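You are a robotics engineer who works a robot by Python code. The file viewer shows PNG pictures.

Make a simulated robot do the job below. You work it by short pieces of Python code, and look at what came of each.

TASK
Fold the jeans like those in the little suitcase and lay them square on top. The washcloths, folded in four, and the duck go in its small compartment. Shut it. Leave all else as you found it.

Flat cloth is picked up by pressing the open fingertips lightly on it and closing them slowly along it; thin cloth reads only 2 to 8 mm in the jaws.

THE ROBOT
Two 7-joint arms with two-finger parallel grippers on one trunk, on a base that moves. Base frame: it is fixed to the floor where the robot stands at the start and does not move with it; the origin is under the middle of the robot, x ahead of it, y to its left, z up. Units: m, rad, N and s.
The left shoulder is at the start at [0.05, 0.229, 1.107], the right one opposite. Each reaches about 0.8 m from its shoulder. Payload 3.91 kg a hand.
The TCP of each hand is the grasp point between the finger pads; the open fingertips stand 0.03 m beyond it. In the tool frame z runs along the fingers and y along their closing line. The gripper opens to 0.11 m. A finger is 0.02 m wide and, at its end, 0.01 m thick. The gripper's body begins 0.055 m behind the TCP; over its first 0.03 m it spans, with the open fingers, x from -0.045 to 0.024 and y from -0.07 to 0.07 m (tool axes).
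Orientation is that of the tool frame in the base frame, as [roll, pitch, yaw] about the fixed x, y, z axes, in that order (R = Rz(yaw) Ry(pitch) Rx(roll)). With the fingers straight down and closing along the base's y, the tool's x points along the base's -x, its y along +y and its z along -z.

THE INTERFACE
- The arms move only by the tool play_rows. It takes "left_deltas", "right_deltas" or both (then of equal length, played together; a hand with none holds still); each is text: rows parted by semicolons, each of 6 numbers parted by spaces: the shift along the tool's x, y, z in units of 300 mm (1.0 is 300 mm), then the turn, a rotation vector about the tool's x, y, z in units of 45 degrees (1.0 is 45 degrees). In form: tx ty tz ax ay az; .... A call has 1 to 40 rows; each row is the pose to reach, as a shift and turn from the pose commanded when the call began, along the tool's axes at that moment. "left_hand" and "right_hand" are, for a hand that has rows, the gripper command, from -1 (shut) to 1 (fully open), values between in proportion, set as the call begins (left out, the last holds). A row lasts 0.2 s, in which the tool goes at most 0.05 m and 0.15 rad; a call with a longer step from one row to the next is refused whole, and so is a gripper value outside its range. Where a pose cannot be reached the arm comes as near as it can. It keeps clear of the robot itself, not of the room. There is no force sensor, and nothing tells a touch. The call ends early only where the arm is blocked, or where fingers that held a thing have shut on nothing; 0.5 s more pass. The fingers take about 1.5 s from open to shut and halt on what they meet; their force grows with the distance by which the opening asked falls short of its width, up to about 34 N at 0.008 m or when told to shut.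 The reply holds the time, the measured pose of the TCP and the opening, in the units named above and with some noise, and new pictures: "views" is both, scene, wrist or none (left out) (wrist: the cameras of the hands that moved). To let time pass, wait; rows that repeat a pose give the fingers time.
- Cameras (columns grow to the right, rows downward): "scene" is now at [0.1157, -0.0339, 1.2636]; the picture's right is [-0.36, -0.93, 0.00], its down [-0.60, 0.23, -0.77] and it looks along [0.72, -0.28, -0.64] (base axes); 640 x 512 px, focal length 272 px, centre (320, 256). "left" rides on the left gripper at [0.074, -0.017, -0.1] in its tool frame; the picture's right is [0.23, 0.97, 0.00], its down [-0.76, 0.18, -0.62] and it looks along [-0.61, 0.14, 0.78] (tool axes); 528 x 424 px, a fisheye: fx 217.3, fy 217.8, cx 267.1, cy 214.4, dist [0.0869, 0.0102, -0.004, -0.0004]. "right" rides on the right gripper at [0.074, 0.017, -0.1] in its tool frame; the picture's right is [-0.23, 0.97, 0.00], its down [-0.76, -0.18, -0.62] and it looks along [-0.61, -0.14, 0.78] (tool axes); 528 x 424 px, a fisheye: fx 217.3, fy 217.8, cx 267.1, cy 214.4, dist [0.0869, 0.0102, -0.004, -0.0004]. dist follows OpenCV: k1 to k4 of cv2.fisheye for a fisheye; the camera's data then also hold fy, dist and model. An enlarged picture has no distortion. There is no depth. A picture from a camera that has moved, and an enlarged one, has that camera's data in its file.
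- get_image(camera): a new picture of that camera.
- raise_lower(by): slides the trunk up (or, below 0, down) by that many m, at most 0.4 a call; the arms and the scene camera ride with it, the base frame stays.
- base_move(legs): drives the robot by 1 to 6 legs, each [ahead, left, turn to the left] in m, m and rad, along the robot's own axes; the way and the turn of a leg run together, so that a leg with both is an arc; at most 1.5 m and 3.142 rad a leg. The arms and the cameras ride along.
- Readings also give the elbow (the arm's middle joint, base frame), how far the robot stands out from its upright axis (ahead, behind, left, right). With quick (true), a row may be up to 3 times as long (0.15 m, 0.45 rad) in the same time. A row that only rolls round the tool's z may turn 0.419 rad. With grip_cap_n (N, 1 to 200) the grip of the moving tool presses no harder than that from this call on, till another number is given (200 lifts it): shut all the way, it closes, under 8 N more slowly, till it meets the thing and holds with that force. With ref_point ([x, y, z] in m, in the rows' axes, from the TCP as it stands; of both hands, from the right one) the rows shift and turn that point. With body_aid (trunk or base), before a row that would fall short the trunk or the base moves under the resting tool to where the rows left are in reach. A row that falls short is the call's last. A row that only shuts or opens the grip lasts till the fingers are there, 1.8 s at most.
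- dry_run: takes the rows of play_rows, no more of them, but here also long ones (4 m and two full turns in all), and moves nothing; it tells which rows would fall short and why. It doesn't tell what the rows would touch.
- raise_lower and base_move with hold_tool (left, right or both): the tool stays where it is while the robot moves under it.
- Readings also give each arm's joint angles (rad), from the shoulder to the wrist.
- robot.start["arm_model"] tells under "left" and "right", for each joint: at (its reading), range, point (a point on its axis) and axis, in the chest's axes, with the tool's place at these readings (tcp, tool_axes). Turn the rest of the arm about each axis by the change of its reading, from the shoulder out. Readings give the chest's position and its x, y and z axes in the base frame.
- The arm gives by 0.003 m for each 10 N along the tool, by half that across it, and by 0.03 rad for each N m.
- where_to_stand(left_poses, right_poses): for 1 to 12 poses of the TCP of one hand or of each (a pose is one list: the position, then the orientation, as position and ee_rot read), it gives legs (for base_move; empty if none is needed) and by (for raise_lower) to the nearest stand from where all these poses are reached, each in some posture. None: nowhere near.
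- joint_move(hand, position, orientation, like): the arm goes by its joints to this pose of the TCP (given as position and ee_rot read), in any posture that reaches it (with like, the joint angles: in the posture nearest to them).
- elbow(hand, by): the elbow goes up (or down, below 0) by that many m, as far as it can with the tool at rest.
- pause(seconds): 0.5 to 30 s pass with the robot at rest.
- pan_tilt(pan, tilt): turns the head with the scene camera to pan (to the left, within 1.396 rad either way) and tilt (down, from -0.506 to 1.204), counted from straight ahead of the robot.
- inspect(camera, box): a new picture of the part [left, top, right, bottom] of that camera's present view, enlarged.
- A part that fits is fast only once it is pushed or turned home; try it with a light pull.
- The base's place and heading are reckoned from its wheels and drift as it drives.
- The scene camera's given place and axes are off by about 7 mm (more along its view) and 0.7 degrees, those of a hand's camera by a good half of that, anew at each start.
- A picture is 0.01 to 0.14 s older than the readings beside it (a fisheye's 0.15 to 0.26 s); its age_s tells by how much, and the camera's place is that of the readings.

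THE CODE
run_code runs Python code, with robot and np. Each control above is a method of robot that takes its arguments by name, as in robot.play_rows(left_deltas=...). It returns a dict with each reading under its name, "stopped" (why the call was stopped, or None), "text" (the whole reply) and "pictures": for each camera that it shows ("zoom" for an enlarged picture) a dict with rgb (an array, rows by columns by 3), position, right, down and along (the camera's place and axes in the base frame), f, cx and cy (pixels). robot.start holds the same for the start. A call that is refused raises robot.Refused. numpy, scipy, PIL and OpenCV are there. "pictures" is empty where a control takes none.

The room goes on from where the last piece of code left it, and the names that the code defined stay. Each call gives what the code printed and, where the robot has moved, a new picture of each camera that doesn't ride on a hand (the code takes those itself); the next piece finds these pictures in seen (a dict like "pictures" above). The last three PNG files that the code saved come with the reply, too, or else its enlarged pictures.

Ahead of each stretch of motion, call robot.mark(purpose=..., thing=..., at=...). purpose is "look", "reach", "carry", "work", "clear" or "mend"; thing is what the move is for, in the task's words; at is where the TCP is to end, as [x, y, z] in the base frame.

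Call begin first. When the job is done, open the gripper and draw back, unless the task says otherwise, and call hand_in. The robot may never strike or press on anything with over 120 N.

Request:
begin()

```text
The code runs in /workdir/runs/start0.
time_s: 0.0
left_position: [0.4163, 0.0169, 1.1517]
left_ee_rot: [3.141, 0.003, -3.14]
left_finger_gap: 0.11
left_joint angles: [2.224, 0.253, -1.684, 1.449, -0.953, 1.702, -1.937]
left_elbow: [0.294, 0.2872, 1.291]
right_position: [0.2881, -0.206, 1.2055]
right_ee_rot: [-3.141, -0.007, 3.141]
right_finger_gap: 0.11
right_joint angles: [2.744, 0.857, -1.934, 1.95, -0.675, 1.829, -2.07]
right_elbow: [0.141, -0.4511, 1.304]
trunk travel left (down, up): [-0.327, 0.176]
robot x, y, heading: [-0.0015, -0.0009, 0.001]
stands out: [0.46, 0.3, 0.35, 0.52]
chest position: [0.0001, -0.0001, 1.1069]
chest axes: [[1.0, 0.0, 0.0], [0.0, 1.0, 0.0], [0.0, 0.0, 1.0]]
head pan, tilt: [-0.374, 0.693]
at 0 s; pictures: scene
```

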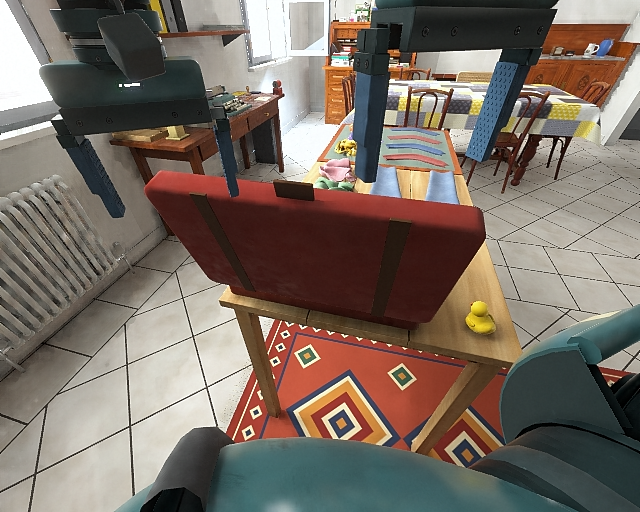

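```python
import numpy as np, json
from PIL import Image
print(robot.start.keys())
print(robot.start['text'])
print(json.dumps(robot.start['arm_model'],default=lambda o: np.array(o).tolist()))
def save(p,name):
    Image.fromarray(np.array(p['rgb']).astype('uint8')).save(name)
for c in ['left','right']:
    r=robot.get_image(camera=c)
    p=r['pictures'][c]
    print({k:v for k,v in p.items() if k!='rgb'})
    save(p,c+'.png')
r=robot.inspect(camera='scene',box=[280,100,520,292])
p=r['pictures']['zoom'];save(p,'z.png')
print({k:v for k,v in p.items() if k!='rgb'})
```

```text
dict_keys(['stopped', 'text', 'time_s', 'left_position', 'left_ee_rot', 'left_finger_gap', 'left_joint angles', 'left_elbow', 'right_position', 'right_ee_rot', 'right_finger_gap', 'right_joint angles', 'right_elbow', 'trunk travel left (down, up)', 'robot x, y, heading', 'stands out', 'chest position', 'chest axes', 'head pan, tilt', 'pictures', 'arm_model'])
time_s: 0.0
left_position: [0.4163, 0.0169, 1.1517]
left_ee_rot: [3.141, 0.003, -3.14]
left_finger_gap: 0.11
left_joint angles: [2.224, 0.253, -1.684, 1.449, -0.953, 1.702, -1.937]
left_elbow: [0.294, 0.2872, 1.291]
right_position: [0.2881, -0.206, 1.2055]
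right_ee_rot: [-3.141, -0.007, 3.141]
right_finger_gap: 0.11
right_joint angles: [2.744, 0.857, -1.934, 1.95, -0.675, 1.829, -2.07]
right_elbow: [0.141, -0.4511, 1.304]
trunk travel left (down, up): [-0.327, 0.176]
robot x, y, heading: [-0.0015, -0.0009, 0.001]
stands out: [0.46, 0.3, 0.35, 0.52]
chest position: [0.0001, -0.0001, 1.1069]
chest axes: [[1.0, 0.0, 0.0], [0.0, 1.0, 0.0], [0.0, 0.0, 1.0]]
head pan, tilt: [-0.374, 0.693]
{"left": {"at": [2.22372, 0.2529, -1.68407, 1.44897, -0.95382, 1.70205, -1.93784], "range": [[-1.15192, 2.96706], [-0.40143, 2.56563], [-2.56563, 2.56563], [0.03491, 2.51327], [-2.86234, 2.86234], [-2.00713, 2.00713], [-3.00197, 3.00197]], "point": [[0.05, 0.1646, 0.0], [0.05, 0.229, 0.0], [0.1215, 0.2523, 0.0547], [0.2937, 0.2873, 0.1836], [0.3427, 0.2059, 0.2078], [0.4156, 0.0173, 0.2348], [0.4159, 0.0173, 0.1798]], "axis": [[0.0, -1.0, 0.0], [-0.6075, 0.0, 0.7943], [-0.7691, -0.2501, -0.5882], [0.5812, 0.1095, -0.8064], [-0.3576, 0.9244, -0.1323], [0.9325, 0.3612, 0.0035], [-0.0038, 0.0001, 1.0]], "slides": [false, false, false, false, false, false, false], "tcp": [0.4164, 0.0173, 0.0448], "tool_axes": [[-1.0, -0.0025, -0.0038], [-0.0025, 1.0, -0.0001], [0.0038, -0.0001, -1.0]]}, "right": {"at": [2.74331, 0.85678, -1.93417, 1.94988, -0.67597, 1.82963, -2.07031], "range": [[-1.15192, 2.96706], [-0.40143, 2.56563], [-2.56563, 2.56563], [0.03491, 2.51327], [-2.86234, 2.86234], [-2.00713, 2.00713], [-3.00197, 3.00197]], "point": [[0.05, -0.1646, 0.0], [0.05, -0.229, 0.0], [0.0736, -0.2993, 0.0561], [0.1408, -0.451, 0.1974], [0.1946, -0.3791, 0.2367], [0.2894, -0.206, 0.2884], [0.289, -0.206, 0.2334]], "axis": [[0.0, -1.0, 0.0], [0.9217, 0.0, -0.3878], [0.254, -0.7557, 0.6036], [-0.7574, 0.2327, 0.6101], [0.4648, 0.8484, 0.2534], [-0.8778, 0.4791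, 0.0063], [-0.0068, 0.0007, -1.0]], "slides": [false, false, false, false, false, false, false], "tcp": [0.2881, -0.2059, 0.0984], "tool_axes": [[-1.0, 0.0, 0.0068], [0.0, 1.0, 0.0007], [-0.0068, 0.0007, -1.0]]}}
{'position': array([ 3.4330e-01, -5.0000e-04,  1.2516e+00]), 'right': array([-0.2289,  0.9735, -0.0028]), 'down': array([0.7583, 0.1801, 0.6266]), 'along': array([ 0.6104,  0.1413, -0.7794]), 'f': 217.3, 'cx': 267.1, 'cy': 214.4, 'fy': 217.8, 'dist': array([ 0.0869,  0.0102, -0.004 , -0.0004]), 'model': 'fisheye', 'age_s': 0.195}
{'position': array([ 0.2164, -0.1887,  1.3059]), 'right': array([ 0.228 ,  0.9736, -0.0022]), 'down': array([ 0.7649, -0.1777,  0.6191]), 'along': array([ 0.6024, -0.1428, -0.7854]), 'f': 217.3, 'cx': 267.1, 'cy': 214.4, 'fy': 217.8, 'dist': array([ 0.0869,  0.0102, -0.004 , -0.0004]), 'model': 'fisheye', 'age_s': 0.22}
{'position': array([ 0.1157, -0.0339,  1.2636]), 'right': array([-0.3648, -0.9311,  0.    ]), 'down': array([-0.5953,  0.2333, -0.7689]), 'along': array([ 0.7159, -0.2805, -0.6394]), 'f': 726.1, 'cx': 106.7, 'cy': 416.0, 'age_s': 0.045}
at 0 s; pictures: left.png, right.png, z.png
```

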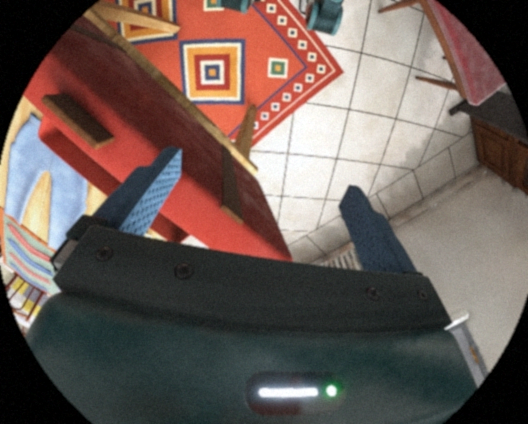

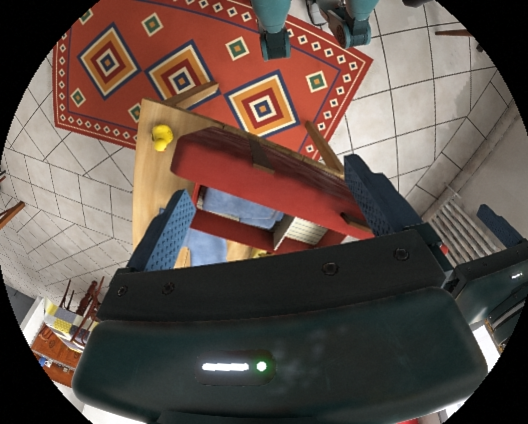

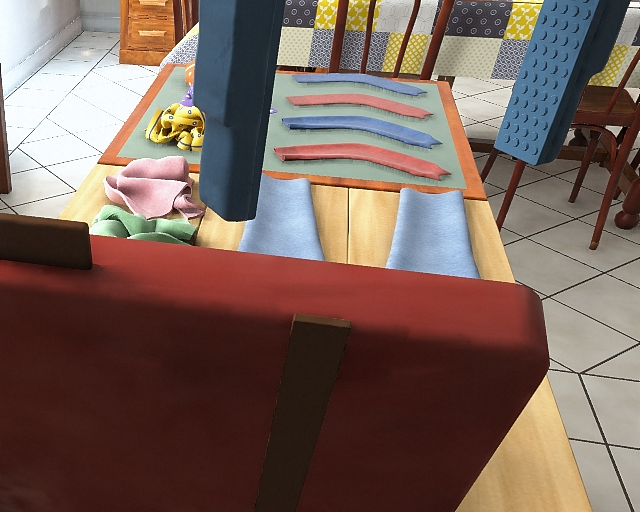

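```python
import cv2
from scipy.spatial.transform import Rotation as Rot
np.set_printoptions(precision=4,suppress=True)
def ray(p,u,v):
    if p.get('model')=='fisheye':
        K=np.array([[p['f'],0,p['cx']],[0,p['fy'],p['cy']],[0,0,1.]])
        xd=(u-p['cx'])/p['f']; yd=(v-p['cy'])/p['fy']
        rd=np.hypot(xd,yd); th=rd; k=p['dist']
        for i in range(30):
            f=th*(1+k[0]*th**2+k[1]*th**4+k[2]*th**6+k[3]*th**8)-rd
            df=1+3*k[0]*th**2+5*k[1]*th**4+7*k[2]*th**6+9*k[3]*th**8
            th-=f/df
        s=np.sin(th)/max(rd,1e-9)
        d=np.array([xd*s,yd*s,np.cos(th)])
    else:
        d=np.array([(u-p['cx'])/p['f'],(v-p['cy'])/p['f'],1.])
    d=d[0]*np.array(p['right'])+d[1]*np.array(p['down'])+d[2]*np.array(p['along'])
    return np.array(p['position']),d/np.linalg.norm(d)
def hit(p,u,v,z):
    o,d=ray(p,u,v); return o+d*(z-o[2])/d[2]
def proj(p,X):
    X=np.atleast_2d(np.array(X,float))-np.array(p['position'])
    x=X@np.array(p['right']);y=X@np.array(p['down']);z=X@np.array(p['along'])
    if p.get('model')=='fisheye':
        r=np.hypot(x,y);th=np.arctan2(r,z);k=p['dist']
        rd=th*(1+k[0]*th**2+k[1]*th**4+k[2]*th**6+k[3]*th**8)
        return np.stack([p['cx']+p['f']*rd*x/np.maximum(r,1e-9),p['cy']+p['fy']*rd*y/np.maximum(r,1e-9)],-1)
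    z=np.where(z>1e-6,z,np.nan)
    return np.stack([p['cx']+p['f']*x/z,p['cy']+p['f']*y/z],-1)
def tri(*obs):
    A=np.zeros((3,3));b=np.zeros(3);rs=[]
    for p,u,v in obs:
        o,d=ray(p,u,v);M=np.eye(3)-np.outer(d,d);A+=M;b+=M@o;rs.append((o,M))
    X=np.linalg.solve(A,b)
    return X,[round(float(np.linalg.norm(M@(X-o))),4) for o,M in rs]
S0=robot.get_image(camera='scene')['pictures']['scene']
L0=robot.get_image(camera='left')['pictures']['left']
R0=robot.get_image(camera='right')['pictures']['right']
print('duck',tri((S0,480,320),(R0,162,137)))
print('corner R',tri((S0,521,359),(R0,142,99)))
for z in [0.7,0.75,0.8]:
    print(z,[hit(S0,u,v,z)[:2] for u,v in [(220,300),(521,359),(462,175),(317,162),(448,130),(342,124)]])
print('legs',hit(S0,275,416,0),hit(S0,420,460,0))
print('radiator',hit(S0,130,270,0),hit(S0,0,410,0),'desk',hit(S0,170,238,0),hit(S0,283,175,0))
print('chairs',hit(S0,503,193,0),hit(S0,465,190,0),hit(S0,555,180,0),hit(S0,515,185,0))
```

```text
duck (array([ 0.3117, -0.4709,  0.8061]), [0.008, 0.008])
corner R (array([ 0.2137, -0.4688,  0.8158]), [0.0128, 0.0128])
0.7 [array([0.6719, 0.0393]), array([ 0.2499, -0.5668]), array([ 1.0801, -1.1804]), array([ 1.5104, -0.5625]), array([ 1.745 , -1.6756]), array([ 2.1764, -1.0247])]
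0.75 [array([0.6226, 0.0328]), array([ 0.238 , -0.5195]), array([ 0.9946, -1.0787]), array([ 1.3866, -0.5156]), array([ 1.6004, -1.53  ]), array([ 1.9935, -0.9368])]
0.8 [array([0.5732, 0.0263]), array([ 0.2261, -0.4722]), array([ 0.909, -0.977]), array([ 1.2629, -0.4688]), array([ 1.4559, -1.3843]), array([ 1.8107, -0.8489])]
legs [ 0.6095 -0.0218  0.    ] [ 0.257  -0.4993  0.    ]
radiator [1.8649 0.6755 0.    ] [1.066  1.0784 0.    ] desk [2.1686 0.4319 0.    ] [ 3.0158 -0.7212  0.    ]
chairs [ 1.7817 -2.663   0.    ] [ 1.9731 -2.3569  0.    ] [ 1.803  -3.4522  0.    ] [ 1.8715 -2.9362  0.    ]
at 0 s; pictures: none, as the robot has not moved
```

```python
r=robot.inspect(camera='right',box=[160,150,340,294]);save(r['pictures']['zoom'],'z1.png')
r=robot.inspect(camera='left',box=[0,100,180,300]);save(r['pictures']['zoom'],'z2.png')
robot.mark(purpose='look',thing='floor beside the table',at=[0.288,-0.206,1.2055])
r=robot.pan_tilt(pan=-1.35,tilt=0.65)
S1=r['pictures']['scene']
print(r['text'])
```

```text
time_s: 1.6
left_position: [0.4163, 0.0169, 1.1517]
left_ee_rot: [3.141, 0.003, -3.14]
left_finger_gap: 0.11
left_joint angles: [2.224, 0.253, -1.684, 1.449, -0.953, 1.702, -1.937]
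left_elbow: [0.294, 0.2872, 1.291]
right_position: [0.2881, -0.206, 1.2055]
right_ee_rot: [-3.141, -0.007, 3.141]
right_finger_gap: 0.11
right_joint angles: [2.744, 0.857, -1.934, 1.95, -0.675, 1.829, -2.07]
right_elbow: [0.141, -0.4511, 1.304]
trunk travel left (down, up): [-0.327, 0.176]
robot x, y, heading: [-0.0015, -0.0009, 0.001]
stands out: [0.46, 0.3, 0.35, 0.52]
chest position: [0.0001, -0.0001, 1.1069]
chest axes: [[1.0, 0.0, 0.0], [0.0, 1.0, 0.0], [0.0, 0.0, 1.0]]
head pan, tilt: [-1.349, 0.649]
at 2 s; pictures: scene, z1.png, z2.png
```

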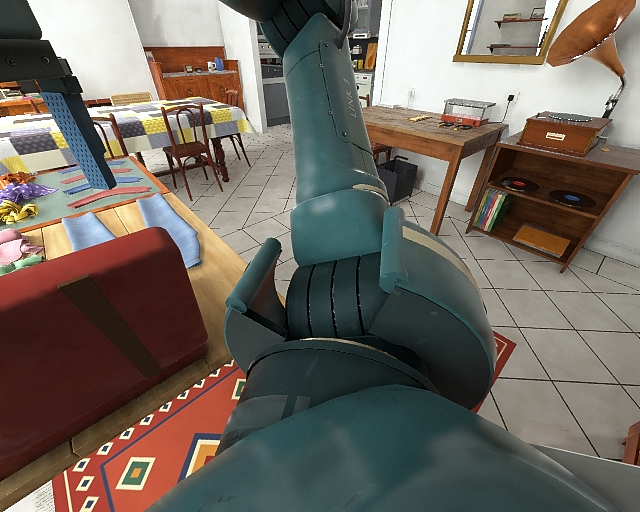

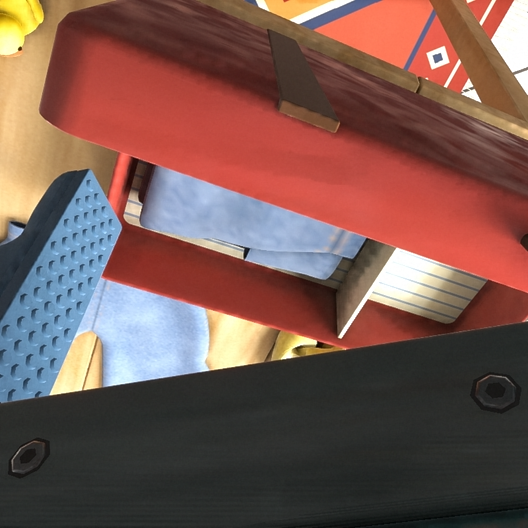

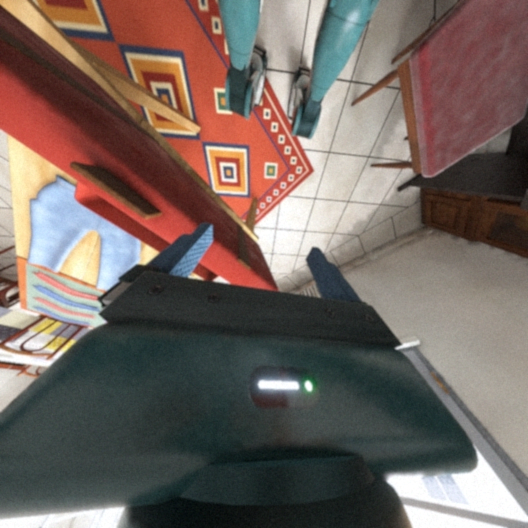

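```python
for n,(u,v) in dict(deskleg=(434,236),shelf1=(465,233),shelf2=(562,272),bin=(400,203),chair1=(190,200),chair2=(222,191),thing=(623,455),rug=(517,345),wall=(640,268)).items():
    print(n,hit(S1,u,v,0))
print('table far right corner',tri((S0,462,175),(S1,165,192)))
print('green table far right corner',tri((S0,448,130),(S1,133,157)))
for z in [0.76,0.78,0.8]:
    print(z,[hit(S1,u,v,z)[:2] for u,v in [(165,192),(247,268),(133,157),(200,262),(160,195),(138,200),(90,212),(63,221)]])
```

```text
deskleg [-0.47   -2.2146  0.    ]
shelf1 [-0.7376 -2.3237  0.    ]
shelf2 [-1.3136 -1.9202  0.    ]
bin [-0.1924 -2.7957 -0.    ]
chair1 [ 1.9754 -2.3803  0.    ]
chair2 [ 1.76   -2.6649  0.    ]
thing [-1.0267 -0.7242  0.    ]
rug [-0.7921 -1.1834  0.    ]
wall [-1.8892 -2.0957  0.    ]
table far right corner (array([ 0.9587, -1.0361,  0.771 ]), [0.0, 0.0])
green table far right corner (array([ 1.7455, -1.6825,  0.6858]), [0.0133, 0.0133])
0.76 [array([ 0.9788, -1.0569]), array([ 0.3925, -0.6429]), array([ 1.4947, -1.4524]), array([ 0.5422, -0.6381]), array([ 0.9793, -1.0245]), array([ 1.0365, -0.9605]), array([ 1.1412, -0.8271]), array([ 1.1775, -0.7467])]
0.78 [array([ 0.9422, -1.019 ]), array([ 0.379 , -0.6212]), array([ 1.4378, -1.3988]), array([ 0.5228, -0.6166]), array([ 0.9427, -0.9878]), array([ 0.9977, -0.9263]), array([ 1.0983, -0.7982]), array([ 1.1331, -0.7209])]
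0.8 [array([ 0.9057, -0.981 ]), array([ 0.3655, -0.5996]), array([ 1.3809, -1.3453]), array([ 0.5035, -0.5951]), array([ 0.9061, -0.9511]), array([ 0.9589, -0.8921]), array([ 1.0553, -0.7692]), array([ 1.0887, -0.6952])]
at 2 s; pictures: none, as the robot has not moved
```

```python
C0=np.array([0.233,-0.50]);hd=np.arctan2(-1.037+0.5,0.96-0.233);U=np.array([np.cos(hd),np.sin(hd)]);V=np.array([-U[1],U[0]])
def ab(X): X=np.array(X);return np.r_[(X[:2]-C0)@U,(X[:2]-C0)@V,X[2:]]
def xy(a,b): return C0+a*U+b*V
print(hd)
X,e=tri((S0,276,181),(R0,349,217));print('latch',X,ab(X),e)
X,e=tri((S0,409,222),(R0,255,169),(S1,60,285));print('strap top',X,ab(X),e)
X,e=tri((S0,484,212),(S1,165,230));print('lid corner',X,ab(X),e)
print(ab([0.4163,0.0169]),ab([0.2881,-0.206]))
for u,v in [(275,32),(358,38),(280,55),(350,45)]: print(hit(R0,u,v,0.0))
r=robot.inspect(camera='scene',box=[480,352,640,512]);save(r['pictures']['zoom'],'z1.png')
r=robot.inspect(camera='right',box=[220,0,420,130]);save(r['pictures']['zoom'],'z2.png')
```

```text
-0.6361987380415449
latch [ 0.4099 -0.1117  1.1131] [-0.0884  0.4175  1.1131] [0.0214, 0.0214]
strap top [ 0.3168 -0.2202  1.0988] [-0.0989  0.2748  1.0988] [0.0019, 0.0059, 0.0042]
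lid corner [ 0.342  -0.3705  1.0636] [0.0107 0.169  1.0636] [0.0026, 0.0026]
[-0.1597  0.5247] [-0.1304  0.2692]
[ 0.0659 -0.1146  0.    ]
[0.1633 0.3191 0.    ]
[ 0.1888 -0.115   0.    ]
[0.1961 0.2692 0.    ]
at 2 s; pictures: z1.png, z2.png
```

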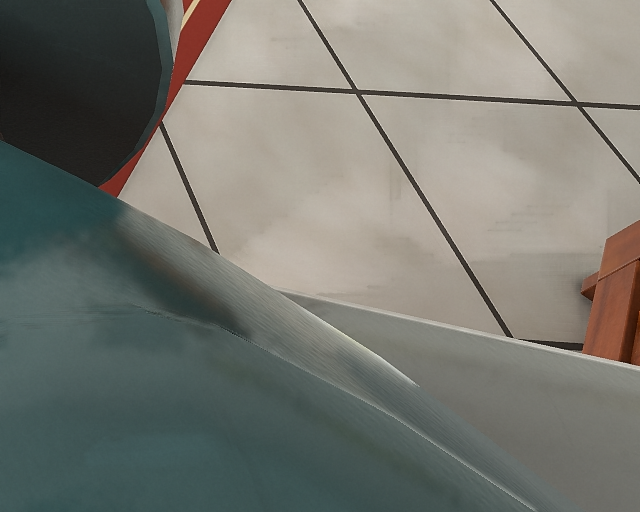

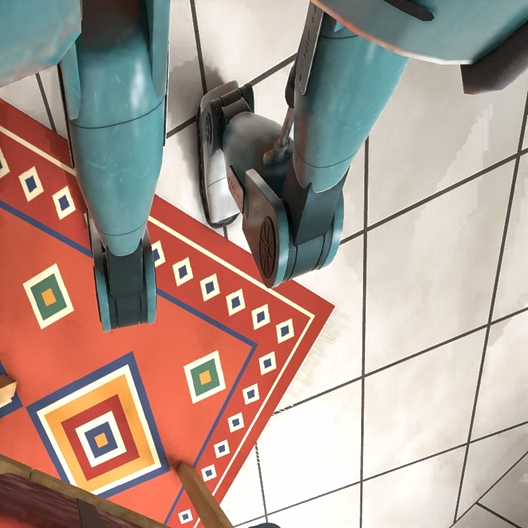

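```python
def leg(p0,p1):
    dth=(p1[2]-p0[2]+np.pi)%(2*np.pi)-np.pi
    c,s=np.cos(p0[2]),np.sin(p0[2]);d=np.array(p1[:2])-np.array(p0[:2]);d=np.array([c*d[0]+s*d[1],-s*d[0]+c*d[1]])
    if abs(dth)<1e-6: return [float(d[0]),float(d[1]),0.]
    A=np.array([[np.sin(dth),-(1-np.cos(dth))],[1-np.cos(dth),np.sin(dth)]])/dth
    w=np.linalg.solve(A,d);return [float(w[0]),float(w[1]),float(dth)]
def tp(a,b,h): return np.r_[xy(a,b),hd+h]
P=[np.array([-0.0015,-0.0009,0.001]),tp(-0.38,-0.33,1.05),tp(0.05,-0.50,np.pi/2),tp(0.50,-0.36,np.pi/2)]
legs=[leg(P[i],P[i+1]) for i in range(3)];print(legs,P[-1])
robot.mark(purpose='reach',thing='jeans',at=[*xy(0.55,0.0),1.3])
r=robot.raise_lower(by=0.15);print(r['stands out'],r['stopped'])
r=robot.pan_tilt(pan=0,tilt=1.0)
r=robot.base_move(legs=legs);print(r['text'])
S2=r['pictures']['scene']
```

```text
[[-0.37509536968474094, -0.47556229676164513, 0.4128012619584549], [-0.05416889907512112, -0.46450443492162685, 0.5207963267948967], [0.14, -0.45, 0.0]] [ 0.4213 -1.0866  0.9346]
[0.46, 0.3, 0.35, 0.52] None
time_s: 18.9
left_position: [0.6564, -0.7181, 1.3015]
left_ee_rot: [-3.141, 0.004, -2.187]
left_finger_gap: 0.11
left_joint angles: [2.222, 0.253, -1.684, 1.45, -0.955, 1.702, -1.937]
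left_elbow: [0.3661, -0.6611, 1.4399]
right_position: [0.7639, -0.9519, 1.3556]
right_ee_rot: [-3.142, -0.007, -2.189]
right_finger_gap: 0.11
right_joint angles: [2.74, 0.859, -1.932, 1.951, -0.677, 1.831, -2.068]
right_elbow: [0.879, -1.214, 1.4539]
trunk travel left (down, up): [-0.477, 0.026]
robot x, y, heading: [0.4332, -1.0681, 0.958]
stands out: [0.46, 0.3, 0.35, 0.52]
chest position: [0.4292, -1.0673, 1.2573]
chest axes: [[0.5792, 0.8152, 0.0003], [-0.8152, 0.5792, -0.0004], [-0.0005, -0.0001, 1.0]]
head pan, tilt: [-0.002, 0.998]
at 19 s; pictures: scene
```

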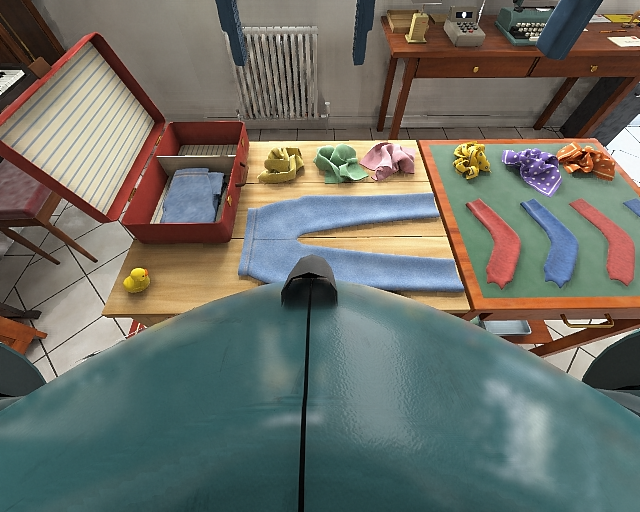

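```python
def zoom(box,name=None,cam='scene'):
    p=robot.inspect(camera=cam,box=[int(x) for x in box])['pictures']['zoom']
    if name: save(p,name)
    return p
Z1=zoom([120,110,270,250],'z1.png')
Z2=zoom([245,120,425,210],'z2.png')
Z3=zoom([225,160,485,320],'z3.png')
print(Z1['rgb'].shape,Z2['rgb'].shape,Z3['rgb'].shape)
print({k:v for k,v in S2.items() if k!='rgb'})
```

```text
(512, 640, 3) (512, 640, 3) (512, 640, 3)
{'position': array([ 0.4899, -0.9821,  1.3875]), 'right': array([ 0.8138, -0.5812,  0.0004]), 'down': array([-0.4884, -0.6842, -0.5417]), 'along': array([ 0.3151,  0.4406, -0.8406]), 'f': 272.3, 'cx': 320.0, 'cy': 256.0, 'age_s': 0.022}
at 19 s; pictures: z1.png, z2.png, z3.png
```

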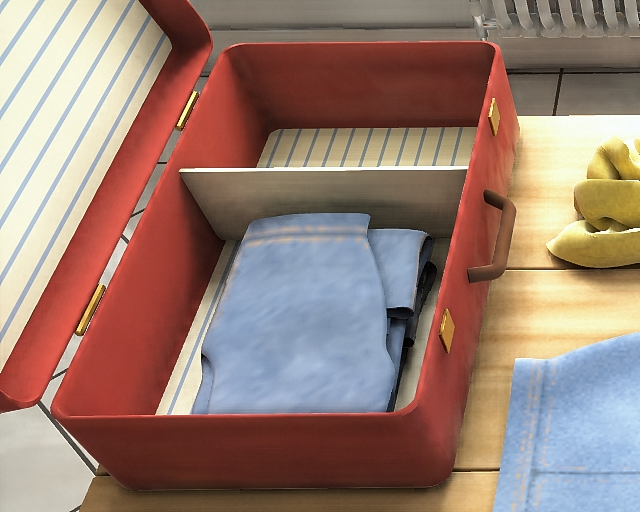

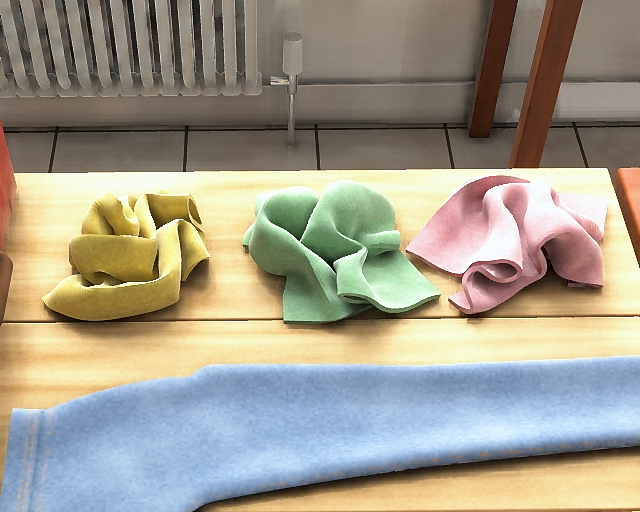

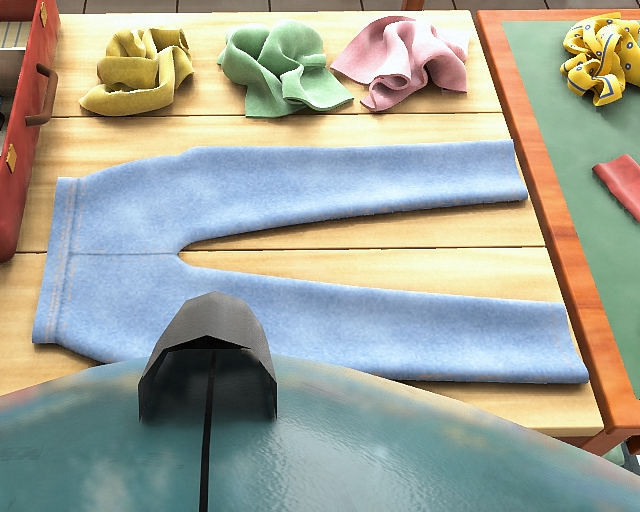

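```python
L2=robot.get_image(camera='left')['pictures']['left'];save(L2,'left.png')
R2=robot.get_image(camera='right')['pictures']['right'];save(R2,'right.png')
def ortho(p,z,a0,a1,b0,b1,res=0.001,grid=0.05,name=None):
    W=int((a1-a0)/res);H=int((b1-b0)/res)
    A,B=np.meshgrid(a0+res*np.arange(W),b1-res*np.arange(H))
    X=np.concatenate([C0[None]+A.reshape(-1,1)*U+B.reshape(-1,1)*V,np.full((W*H,1),z)],1)
    uv=np.nan_to_num(proj(p,X),nan=-10).reshape(H,W,2).astype('float32')
    im=cv2.remap(np.array(p['rgb']).astype('uint8'),uv[...,0],uv[...,1],cv2.INTER_CUBIC)
    if grid:
        ov=im.copy()
        for a in np.arange(np.ceil(a0/grid),np.floor(a1/grid)+1)*grid:
            x=int(round((a-a0)/res));cv2.line(ov,(x,0),(x,H),(0,0,0),1)
        for b in np.arange(np.ceil(b0/grid),np.floor(b1/grid)+1)*grid:
            y=int(round((b1-b)/res));cv2.line(ov,(0,y),(W,y),(0,0,0),1)
        im=cv2.addWeighted(im,0.75,ov,0.25,0)
        for a in np.arange(np.ceil(a0/grid),np.floor(a1/grid)+1)*grid:
            x=int(round((a-a0)/res));cv2.putText(im,'%.2f'%a,(x+1,10),0,0.35,(255,0,255),1)
        for b in np.arange(np.ceil(b0/grid),np.floor(b1/grid)+1)*grid:
            y=int(round((b1-b)/res));cv2.putText(im,'%.2f'%b,(0,y-2),0,0.35,(255,0,255),1)
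    if name: Image.fromarray(im).save(name)
    return im
ortho(S2,0.77,-0.1,1.1,-0.1,0.75,name='o.png');
```

```text
at 19 s; pictures: left.png, right.png, o.png
```

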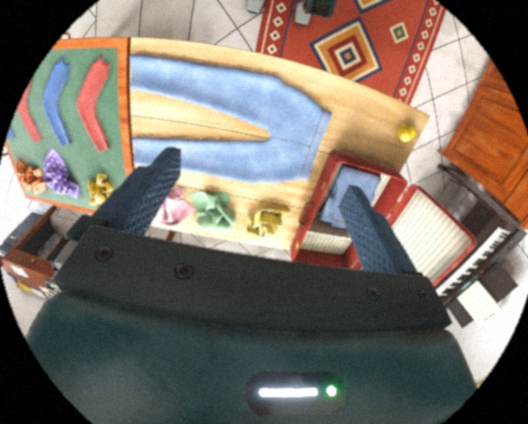

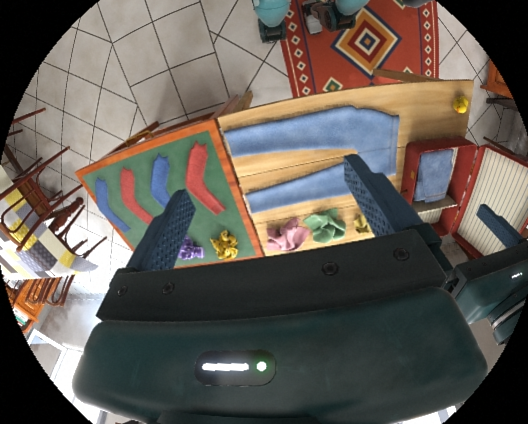

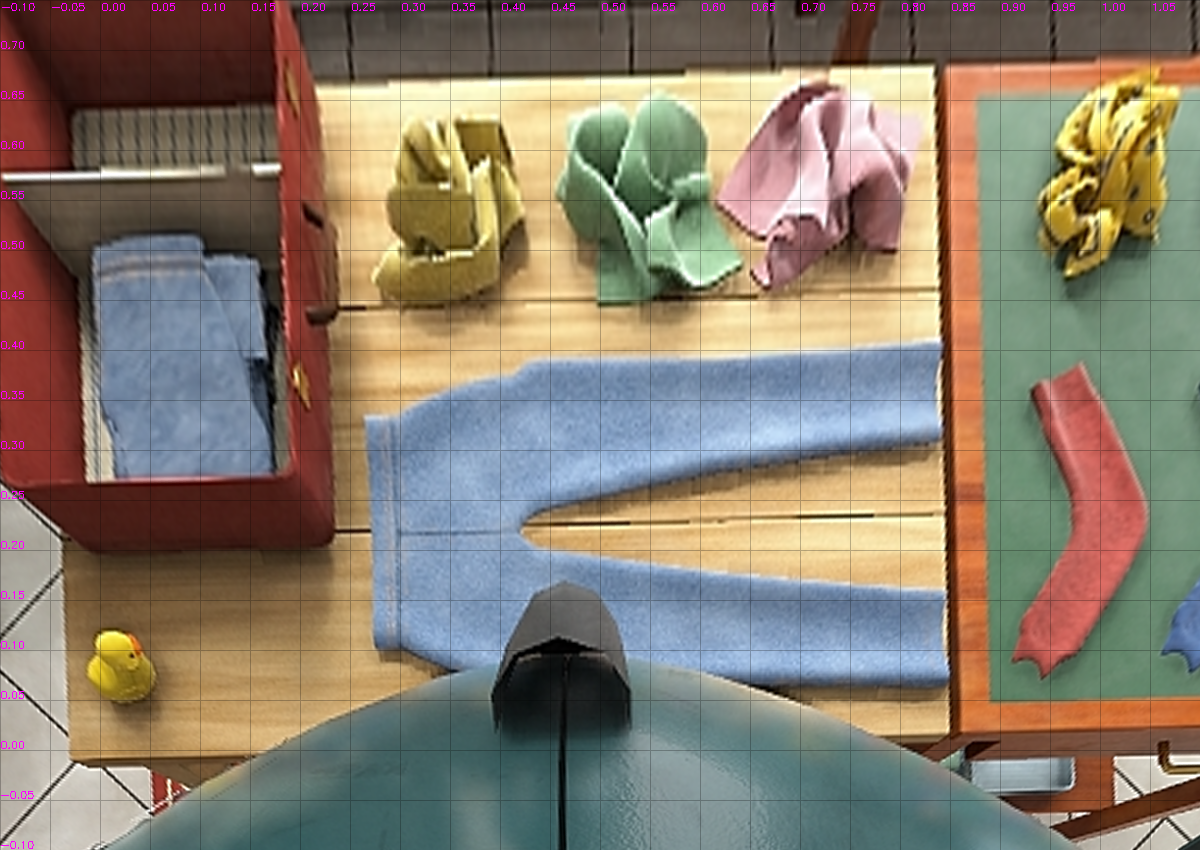

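```python
ZR=zoom([395,130,485,220],'z1.png','right')
ZL=zoom([300,145,400,245],'z2.png','left')
ZS=zoom([155,155,235,230],'z3.png')
print('corner',tri((S2,102,314),(L2,429,116),(R2,473,80)))
print('crotch',tri((S2,297,239),(L2,272,138)))
print('waist near',tri((S2,239,275),(L2,331,113),(R2,399,116)))
print('waist far',tri((S2,248,208),(L2,308,178),(R2,396,172)))
print('hem near near',tri((S2,465,291),(R2,224,133)))
print('hem near far',tri((S2,455,259),(R2,232,156)))
print('hem far near',tri((S2,440,217),(R2,245,194)))
print('hem far far',tri((S2,433,193),(R2,252,213)))
```

```text
corner (array([ 0.212 , -0.508 ,  0.7859]), [0.0036, 0.0048, 0.0067])
crotch (array([ 0.6939, -0.5925,  0.7959]), [0.0012, 0.0012])
waist near (array([ 0.5172, -0.6007,  0.7882]), [0.0039, 0.0031, 0.0046])
waist far (array([ 0.637 , -0.4308,  0.8004]), [0.0088, 0.0011, 0.0085])
hem near near (array([ 0.9597, -0.9609,  0.7637]), [0.0084, 0.0084])
hem near far (array([ 0.9999, -0.8906,  0.7817]), [0.0121, 0.0121])
hem far near (array([ 1.1066, -0.7572,  0.7532]), [0.0094, 0.0094])
hem far far (array([ 1.1522, -0.6831,  0.7666]), [0.0105, 0.0105])
at 19 s; pictures: z1.png, z2.png, z3.png
```

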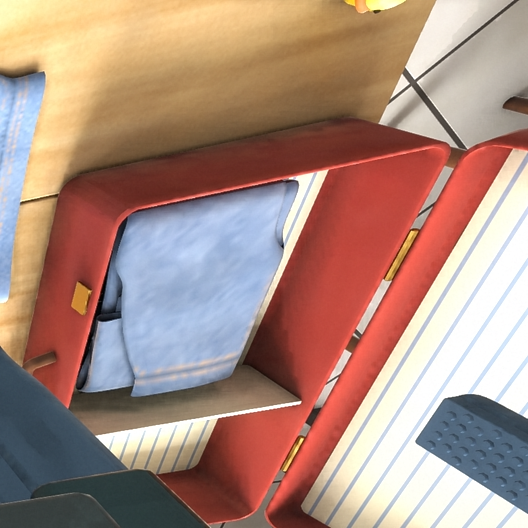

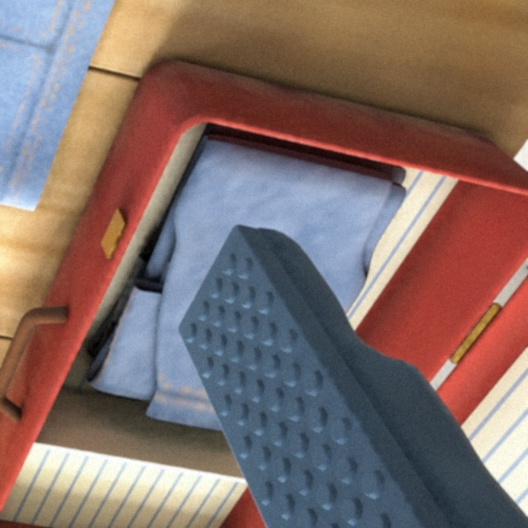

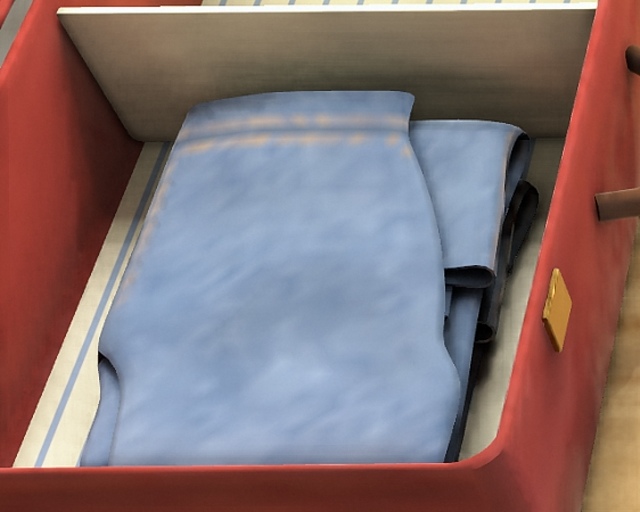

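```python
def T(n,*o):
    X,e=tri(*o);print(n,ab(X),e);return ab(X)
T('waist hinge',(ZS,190,107),(ZR,232,378))
T('waist other',(ZS,413,93),(ZR,134,396),(ZL,147,417))
T('far fold corner',(ZS,525,130),(ZR,84,392),(ZL,90,384))
T('hem end',(ZS,497,272),(ZR,98,319),(ZL,134,287))
T('crotch',(ZS,100,353),(ZR,282,246),(ZL,366,272))
T('divider hinge top',(ZS,58,10),(ZR,301,403))
T('hinge near',(Z1,90,309),(ZR,402,255),(ZL,476,333))
T('hinge far',(Z1,188,110),(ZR,293,455))
T('latch near',(Z1,447,330),(ZR,81,298),(ZL,113,234))
T('rim near right',(Z1,413,411),(ZR,122,213),(ZL,192,122))
T('rim near left',(Z1,54,413),(ZR,447,146))
for z in [0.81,0.82,0.83]: print(z,ab(hit(ZL,207,137,z)),ab(hit(ZL,393,182,z)),ab(hit(ZL,147,417,z)),ab(hit(ZL,90,384,z)),ab(hit(ZL,134,287,z)))
AM=robot.start['arm_model']
def fk(hand,q,all=False):
    m=AM[hand];R=np.eye(3);t=np.zeros(3);pts=[];axs=[]
    for i in range(7):
        p=R@np.array(m['point'][i])+t;a=R@np.array(m['axis'][i]);a/=np.linalg.norm(a);pts.append(p);axs.append(a)
        Ri=Rot.from_rotvec(a*(q[i]-m['at'][i])).as_matrix()
        R=Ri@R;t=Ri@(t-p)+p
    P=R@np.array(m['tcp'])+t;Rt=R@np.array(m['tool_axes']).T
    return (P,Rt,np.array(pts),np.array(axs)) if all else (P,Rt)
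st=r
for h in ['left','right']:
    P,Rt,pts,axs=fk(h,st[h+'_joint angles'],True);Cx=np.array(st['chest axes']).T
    print(Cx@P+st['chest position'],st[h+'_position'],Rot.from_matrix(Cx@Rt).as_euler('xyz'),np.linalg.norm(pts[3]-pts[1]),np.linalg.norm(pts[5]-pts[3]),np.linalg.norm(P-pts[5]))
```

```text
waist hinge [0.0223 0.4587 0.7994] [0.0033, 0.0033]
waist other [0.133  0.4521 0.8135] [0.0036, 0.0052, 0.002]
far fold corner [0.1852 0.4389 0.8052] [0.0029, 0.0032, 0.0011]
hem end [0.1946 0.3413 0.8096] [0.0044, 0.0058, 0.0025]
crotch [0.0448 0.2864 0.8162] [0.0042, 0.0064, 0.004]
divider hinge top [-0.026   0.4768  0.8382] [0.0039, 0.0039]
hinge near [-0.0185  0.2887  0.8623] [0.002, 0.0056, 0.0053]
hinge far [-0.0374  0.546   0.8482] [0.0037, 0.0037]
latch near [0.241  0.2887 0.8419] [0.0049, 0.0053, 0.0022]
rim near right [0.238  0.1969 0.8592] [0.0035, 0.0056, 0.0046]
rim near left [-0.0034  0.1915  0.8603] [0.0033, 0.0033]
0.81 [0.1959 0.2201 0.81  ] [0.0594 0.219  0.81  ] [0.1285 0.4555 0.81  ] [0.1868 0.4346 0.81  ] [0.1922 0.341  0.81  ]
0.82 [0.2008 0.2165 0.82  ] [0.0667 0.2153 0.82  ] [0.1346 0.4479 0.82  ] [0.192  0.4273 0.82  ] [0.1972 0.3353 0.82  ]
0.83 [0.2058 0.2128 0.83  ] [0.074  0.2117 0.83  ] [0.1407 0.4402 0.83  ] [0.1971 0.42   0.83  ] [0.2022 0.3296 0.83  ]
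[ 0.6562 -0.7177  1.3014] [0.6564, -0.7181, 1.3015] [ 3.1412  0.0034 -2.1858] 0.3106405318447156 0.3006344093641548 0.19000168419731647
[ 0.7642 -0.952   1.3553] [0.7639, -0.9519, 1.3556] [ 3.1412 -0.0082 -2.19  ] 0.31063708600699924 0.3006459029973061 0.19000447363823972
at 19 s; pictures: none, as the robot has not moved
```

```python
def Rof(e): return Rot.from_euler('xyz',e).as_matrix()
def tips(st,h,gap=None):
    P=np.array(st[h+'_position']);R=Rof(st[h+'_ee_rot']);g=st[h+'_finger_gap'] if gap is None else gap
    return np.array([P+R@np.array([x,s*(g/2+t),0.03]) for s in(-1,1) for x in(-0.01,0.01) for t in (0,0.01)])
def draw(p,X,col=(255,0,0),im=None,r=3):
    im=np.array(p['rgb']).astype('uint8').copy() if im is None else im
    for u,v in proj(p,X):
        if np.isfinite(u) and abs(u)<5000 and abs(v)<5000: cv2.circle(im,(int(round(u)),int(round(v))),r,col,1)
    return im
st2=st
ims=[]
FZ={}
for h in ['left','right']:
    p=dict(left=L2,right=R2)[h];X=tips(st2,h);uv=proj(p,X)
    for k in (0,1):
        c=uv[4*k:4*k+4].mean(0);z=zoom([c[0]-40,c[1]-35,c[0]+40,c[1]+45],None,h);FZ[h,k]=z
        ims.append(draw(z,X))
Image.fromarray(np.vstack([np.hstack(ims[:2]),np.hstack(ims[2:])])).save('f.png')
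Xs=np.vstack([tips(st2,'left'),tips(st2,'right')]);uv=proj(S2,Xs);print(uv)
ims=[]
for k in range(3):
    c=uv[4*k:4*k+4].mean(0);z=zoom([c[0]-50,max(0,c[1]-40),c[0]+50,max(0,c[1]-40)+80],None,'scene');FZ['s',k]=z;ims.append(draw(z,Xs))
Image.fromarray(np.hstack(ims)).save('g.png')
```

```text
[[357.0546  47.8266]
 [367.0679  47.8073]
 [358.6655  56.8221]
 [369.0915  56.8013]
 [246.8106  48.0395]
 [236.7795  48.0589]
 [243.8729  57.0515]
 [233.4276  57.0723]
 [771.2046  32.0849]
 [788.4816  32.0885]
 [805.0791  46.4862]
 [823.6462  46.4883]
 [580.901   32.0451]
 [563.5774  32.0414]
 [600.5455  46.4625]
 [581.9246  46.4603]]
Traceback (most recent call last):
  File "code11", line 23, in <module>
    c=uv[4*k:4*k+4].mean(0);z=zoom([c[0]-50,max(0,c[1]-40),c[0]+50,max(0,c[1]-40)+80],None,'scene');FZ['s',k]=z;ims.append(draw(z,Xs))
                              ~~~~^^^^^^^^^^^^^^^^^^^^^^^^^^^^^^^^^^^^^^^^^^^^^^^^^^^^^^^^^^^^^^^^^
  File "code7", line 3, in zoom
    p=robot.inspect(camera=cam,box=[int(x) for x in box])['pictures']['zoom']
      ~~~~~~~~~~~~~^^^^^^^^^^^^^^^^^^^^^^^^^^^^^^^^^^^^^^
Refused: 747 is not a number from 0 to 640
at 19 s; pictures: f.png
```

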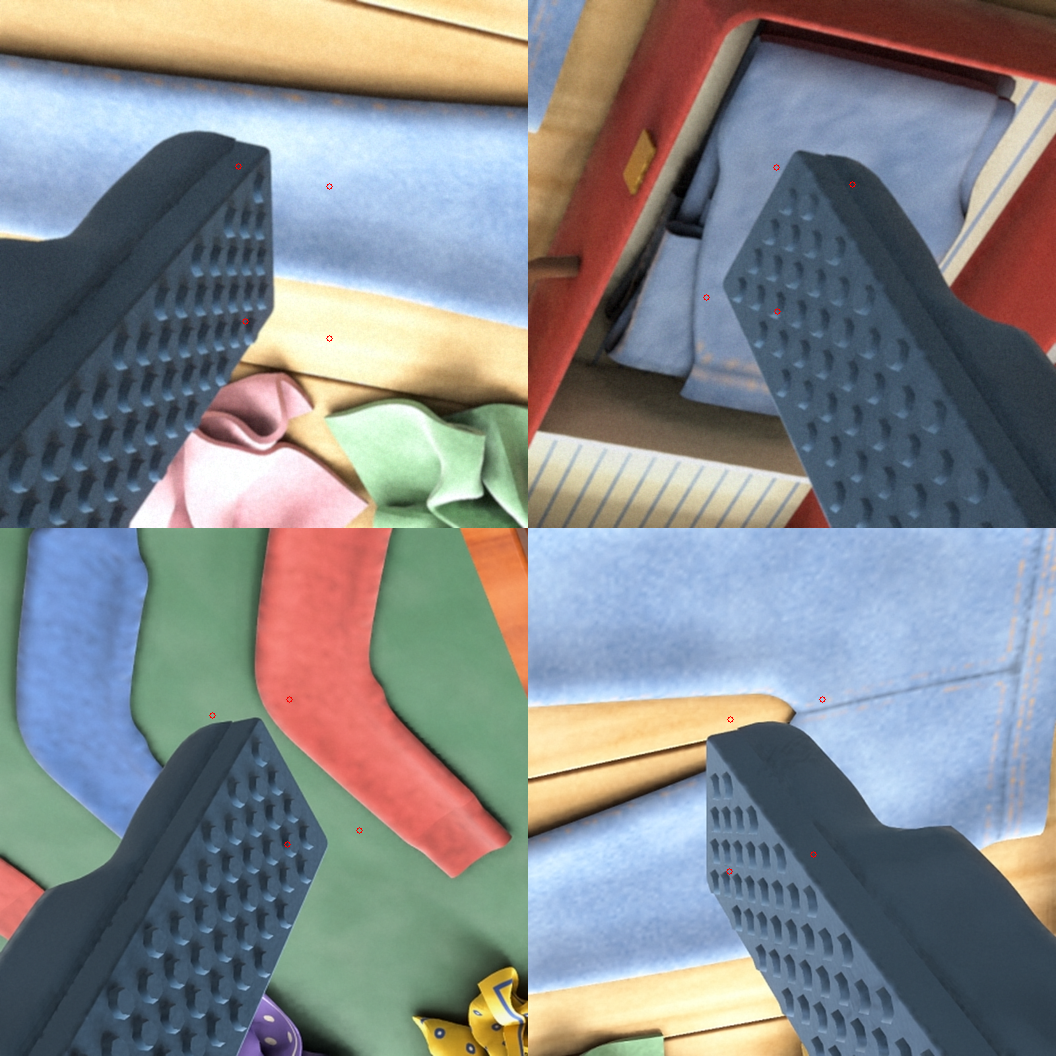

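```python
z=zoom([530,0,630,80],None,'scene');FZ['s',2]=z;ims.append(draw(z,Xs))
Image.fromarray(np.hstack(ims)).save('g.png')
A=[zoom([225,190,315,290]),zoom([410,185,480,305]),zoom([90,250,170,330])]
B=[zoom([205,115,275,225],cam='right'),zoom([345,95,415,185],cam='right'),zoom([440,65,490,125],cam='right')]
Cc=[zoom([255,100,345,195],cam='left'),zoom([105,35,175,150],cam='left'),zoom([385,100,440,155],cam='left')]
Image.fromarray(np.hstack([a['rgb'] for a in A])).save('a.png')
Image.fromarray(np.vstack([np.hstack([a['rgb'] for a in B]),np.hstack([a['rgb'] for a in Cc])])).save('b.png')
print([a['rgb'].shape for a in A+B+Cc])
```

```text
[(512, 640, 3), (512, 640, 3), (512, 640, 3), (528, 528, 3), (528, 528, 3), (528, 528, 3), (528, 528, 3), (528, 528, 3), (528, 528, 3)]
at 19 s; pictures: g.png, a.png, b.png
```

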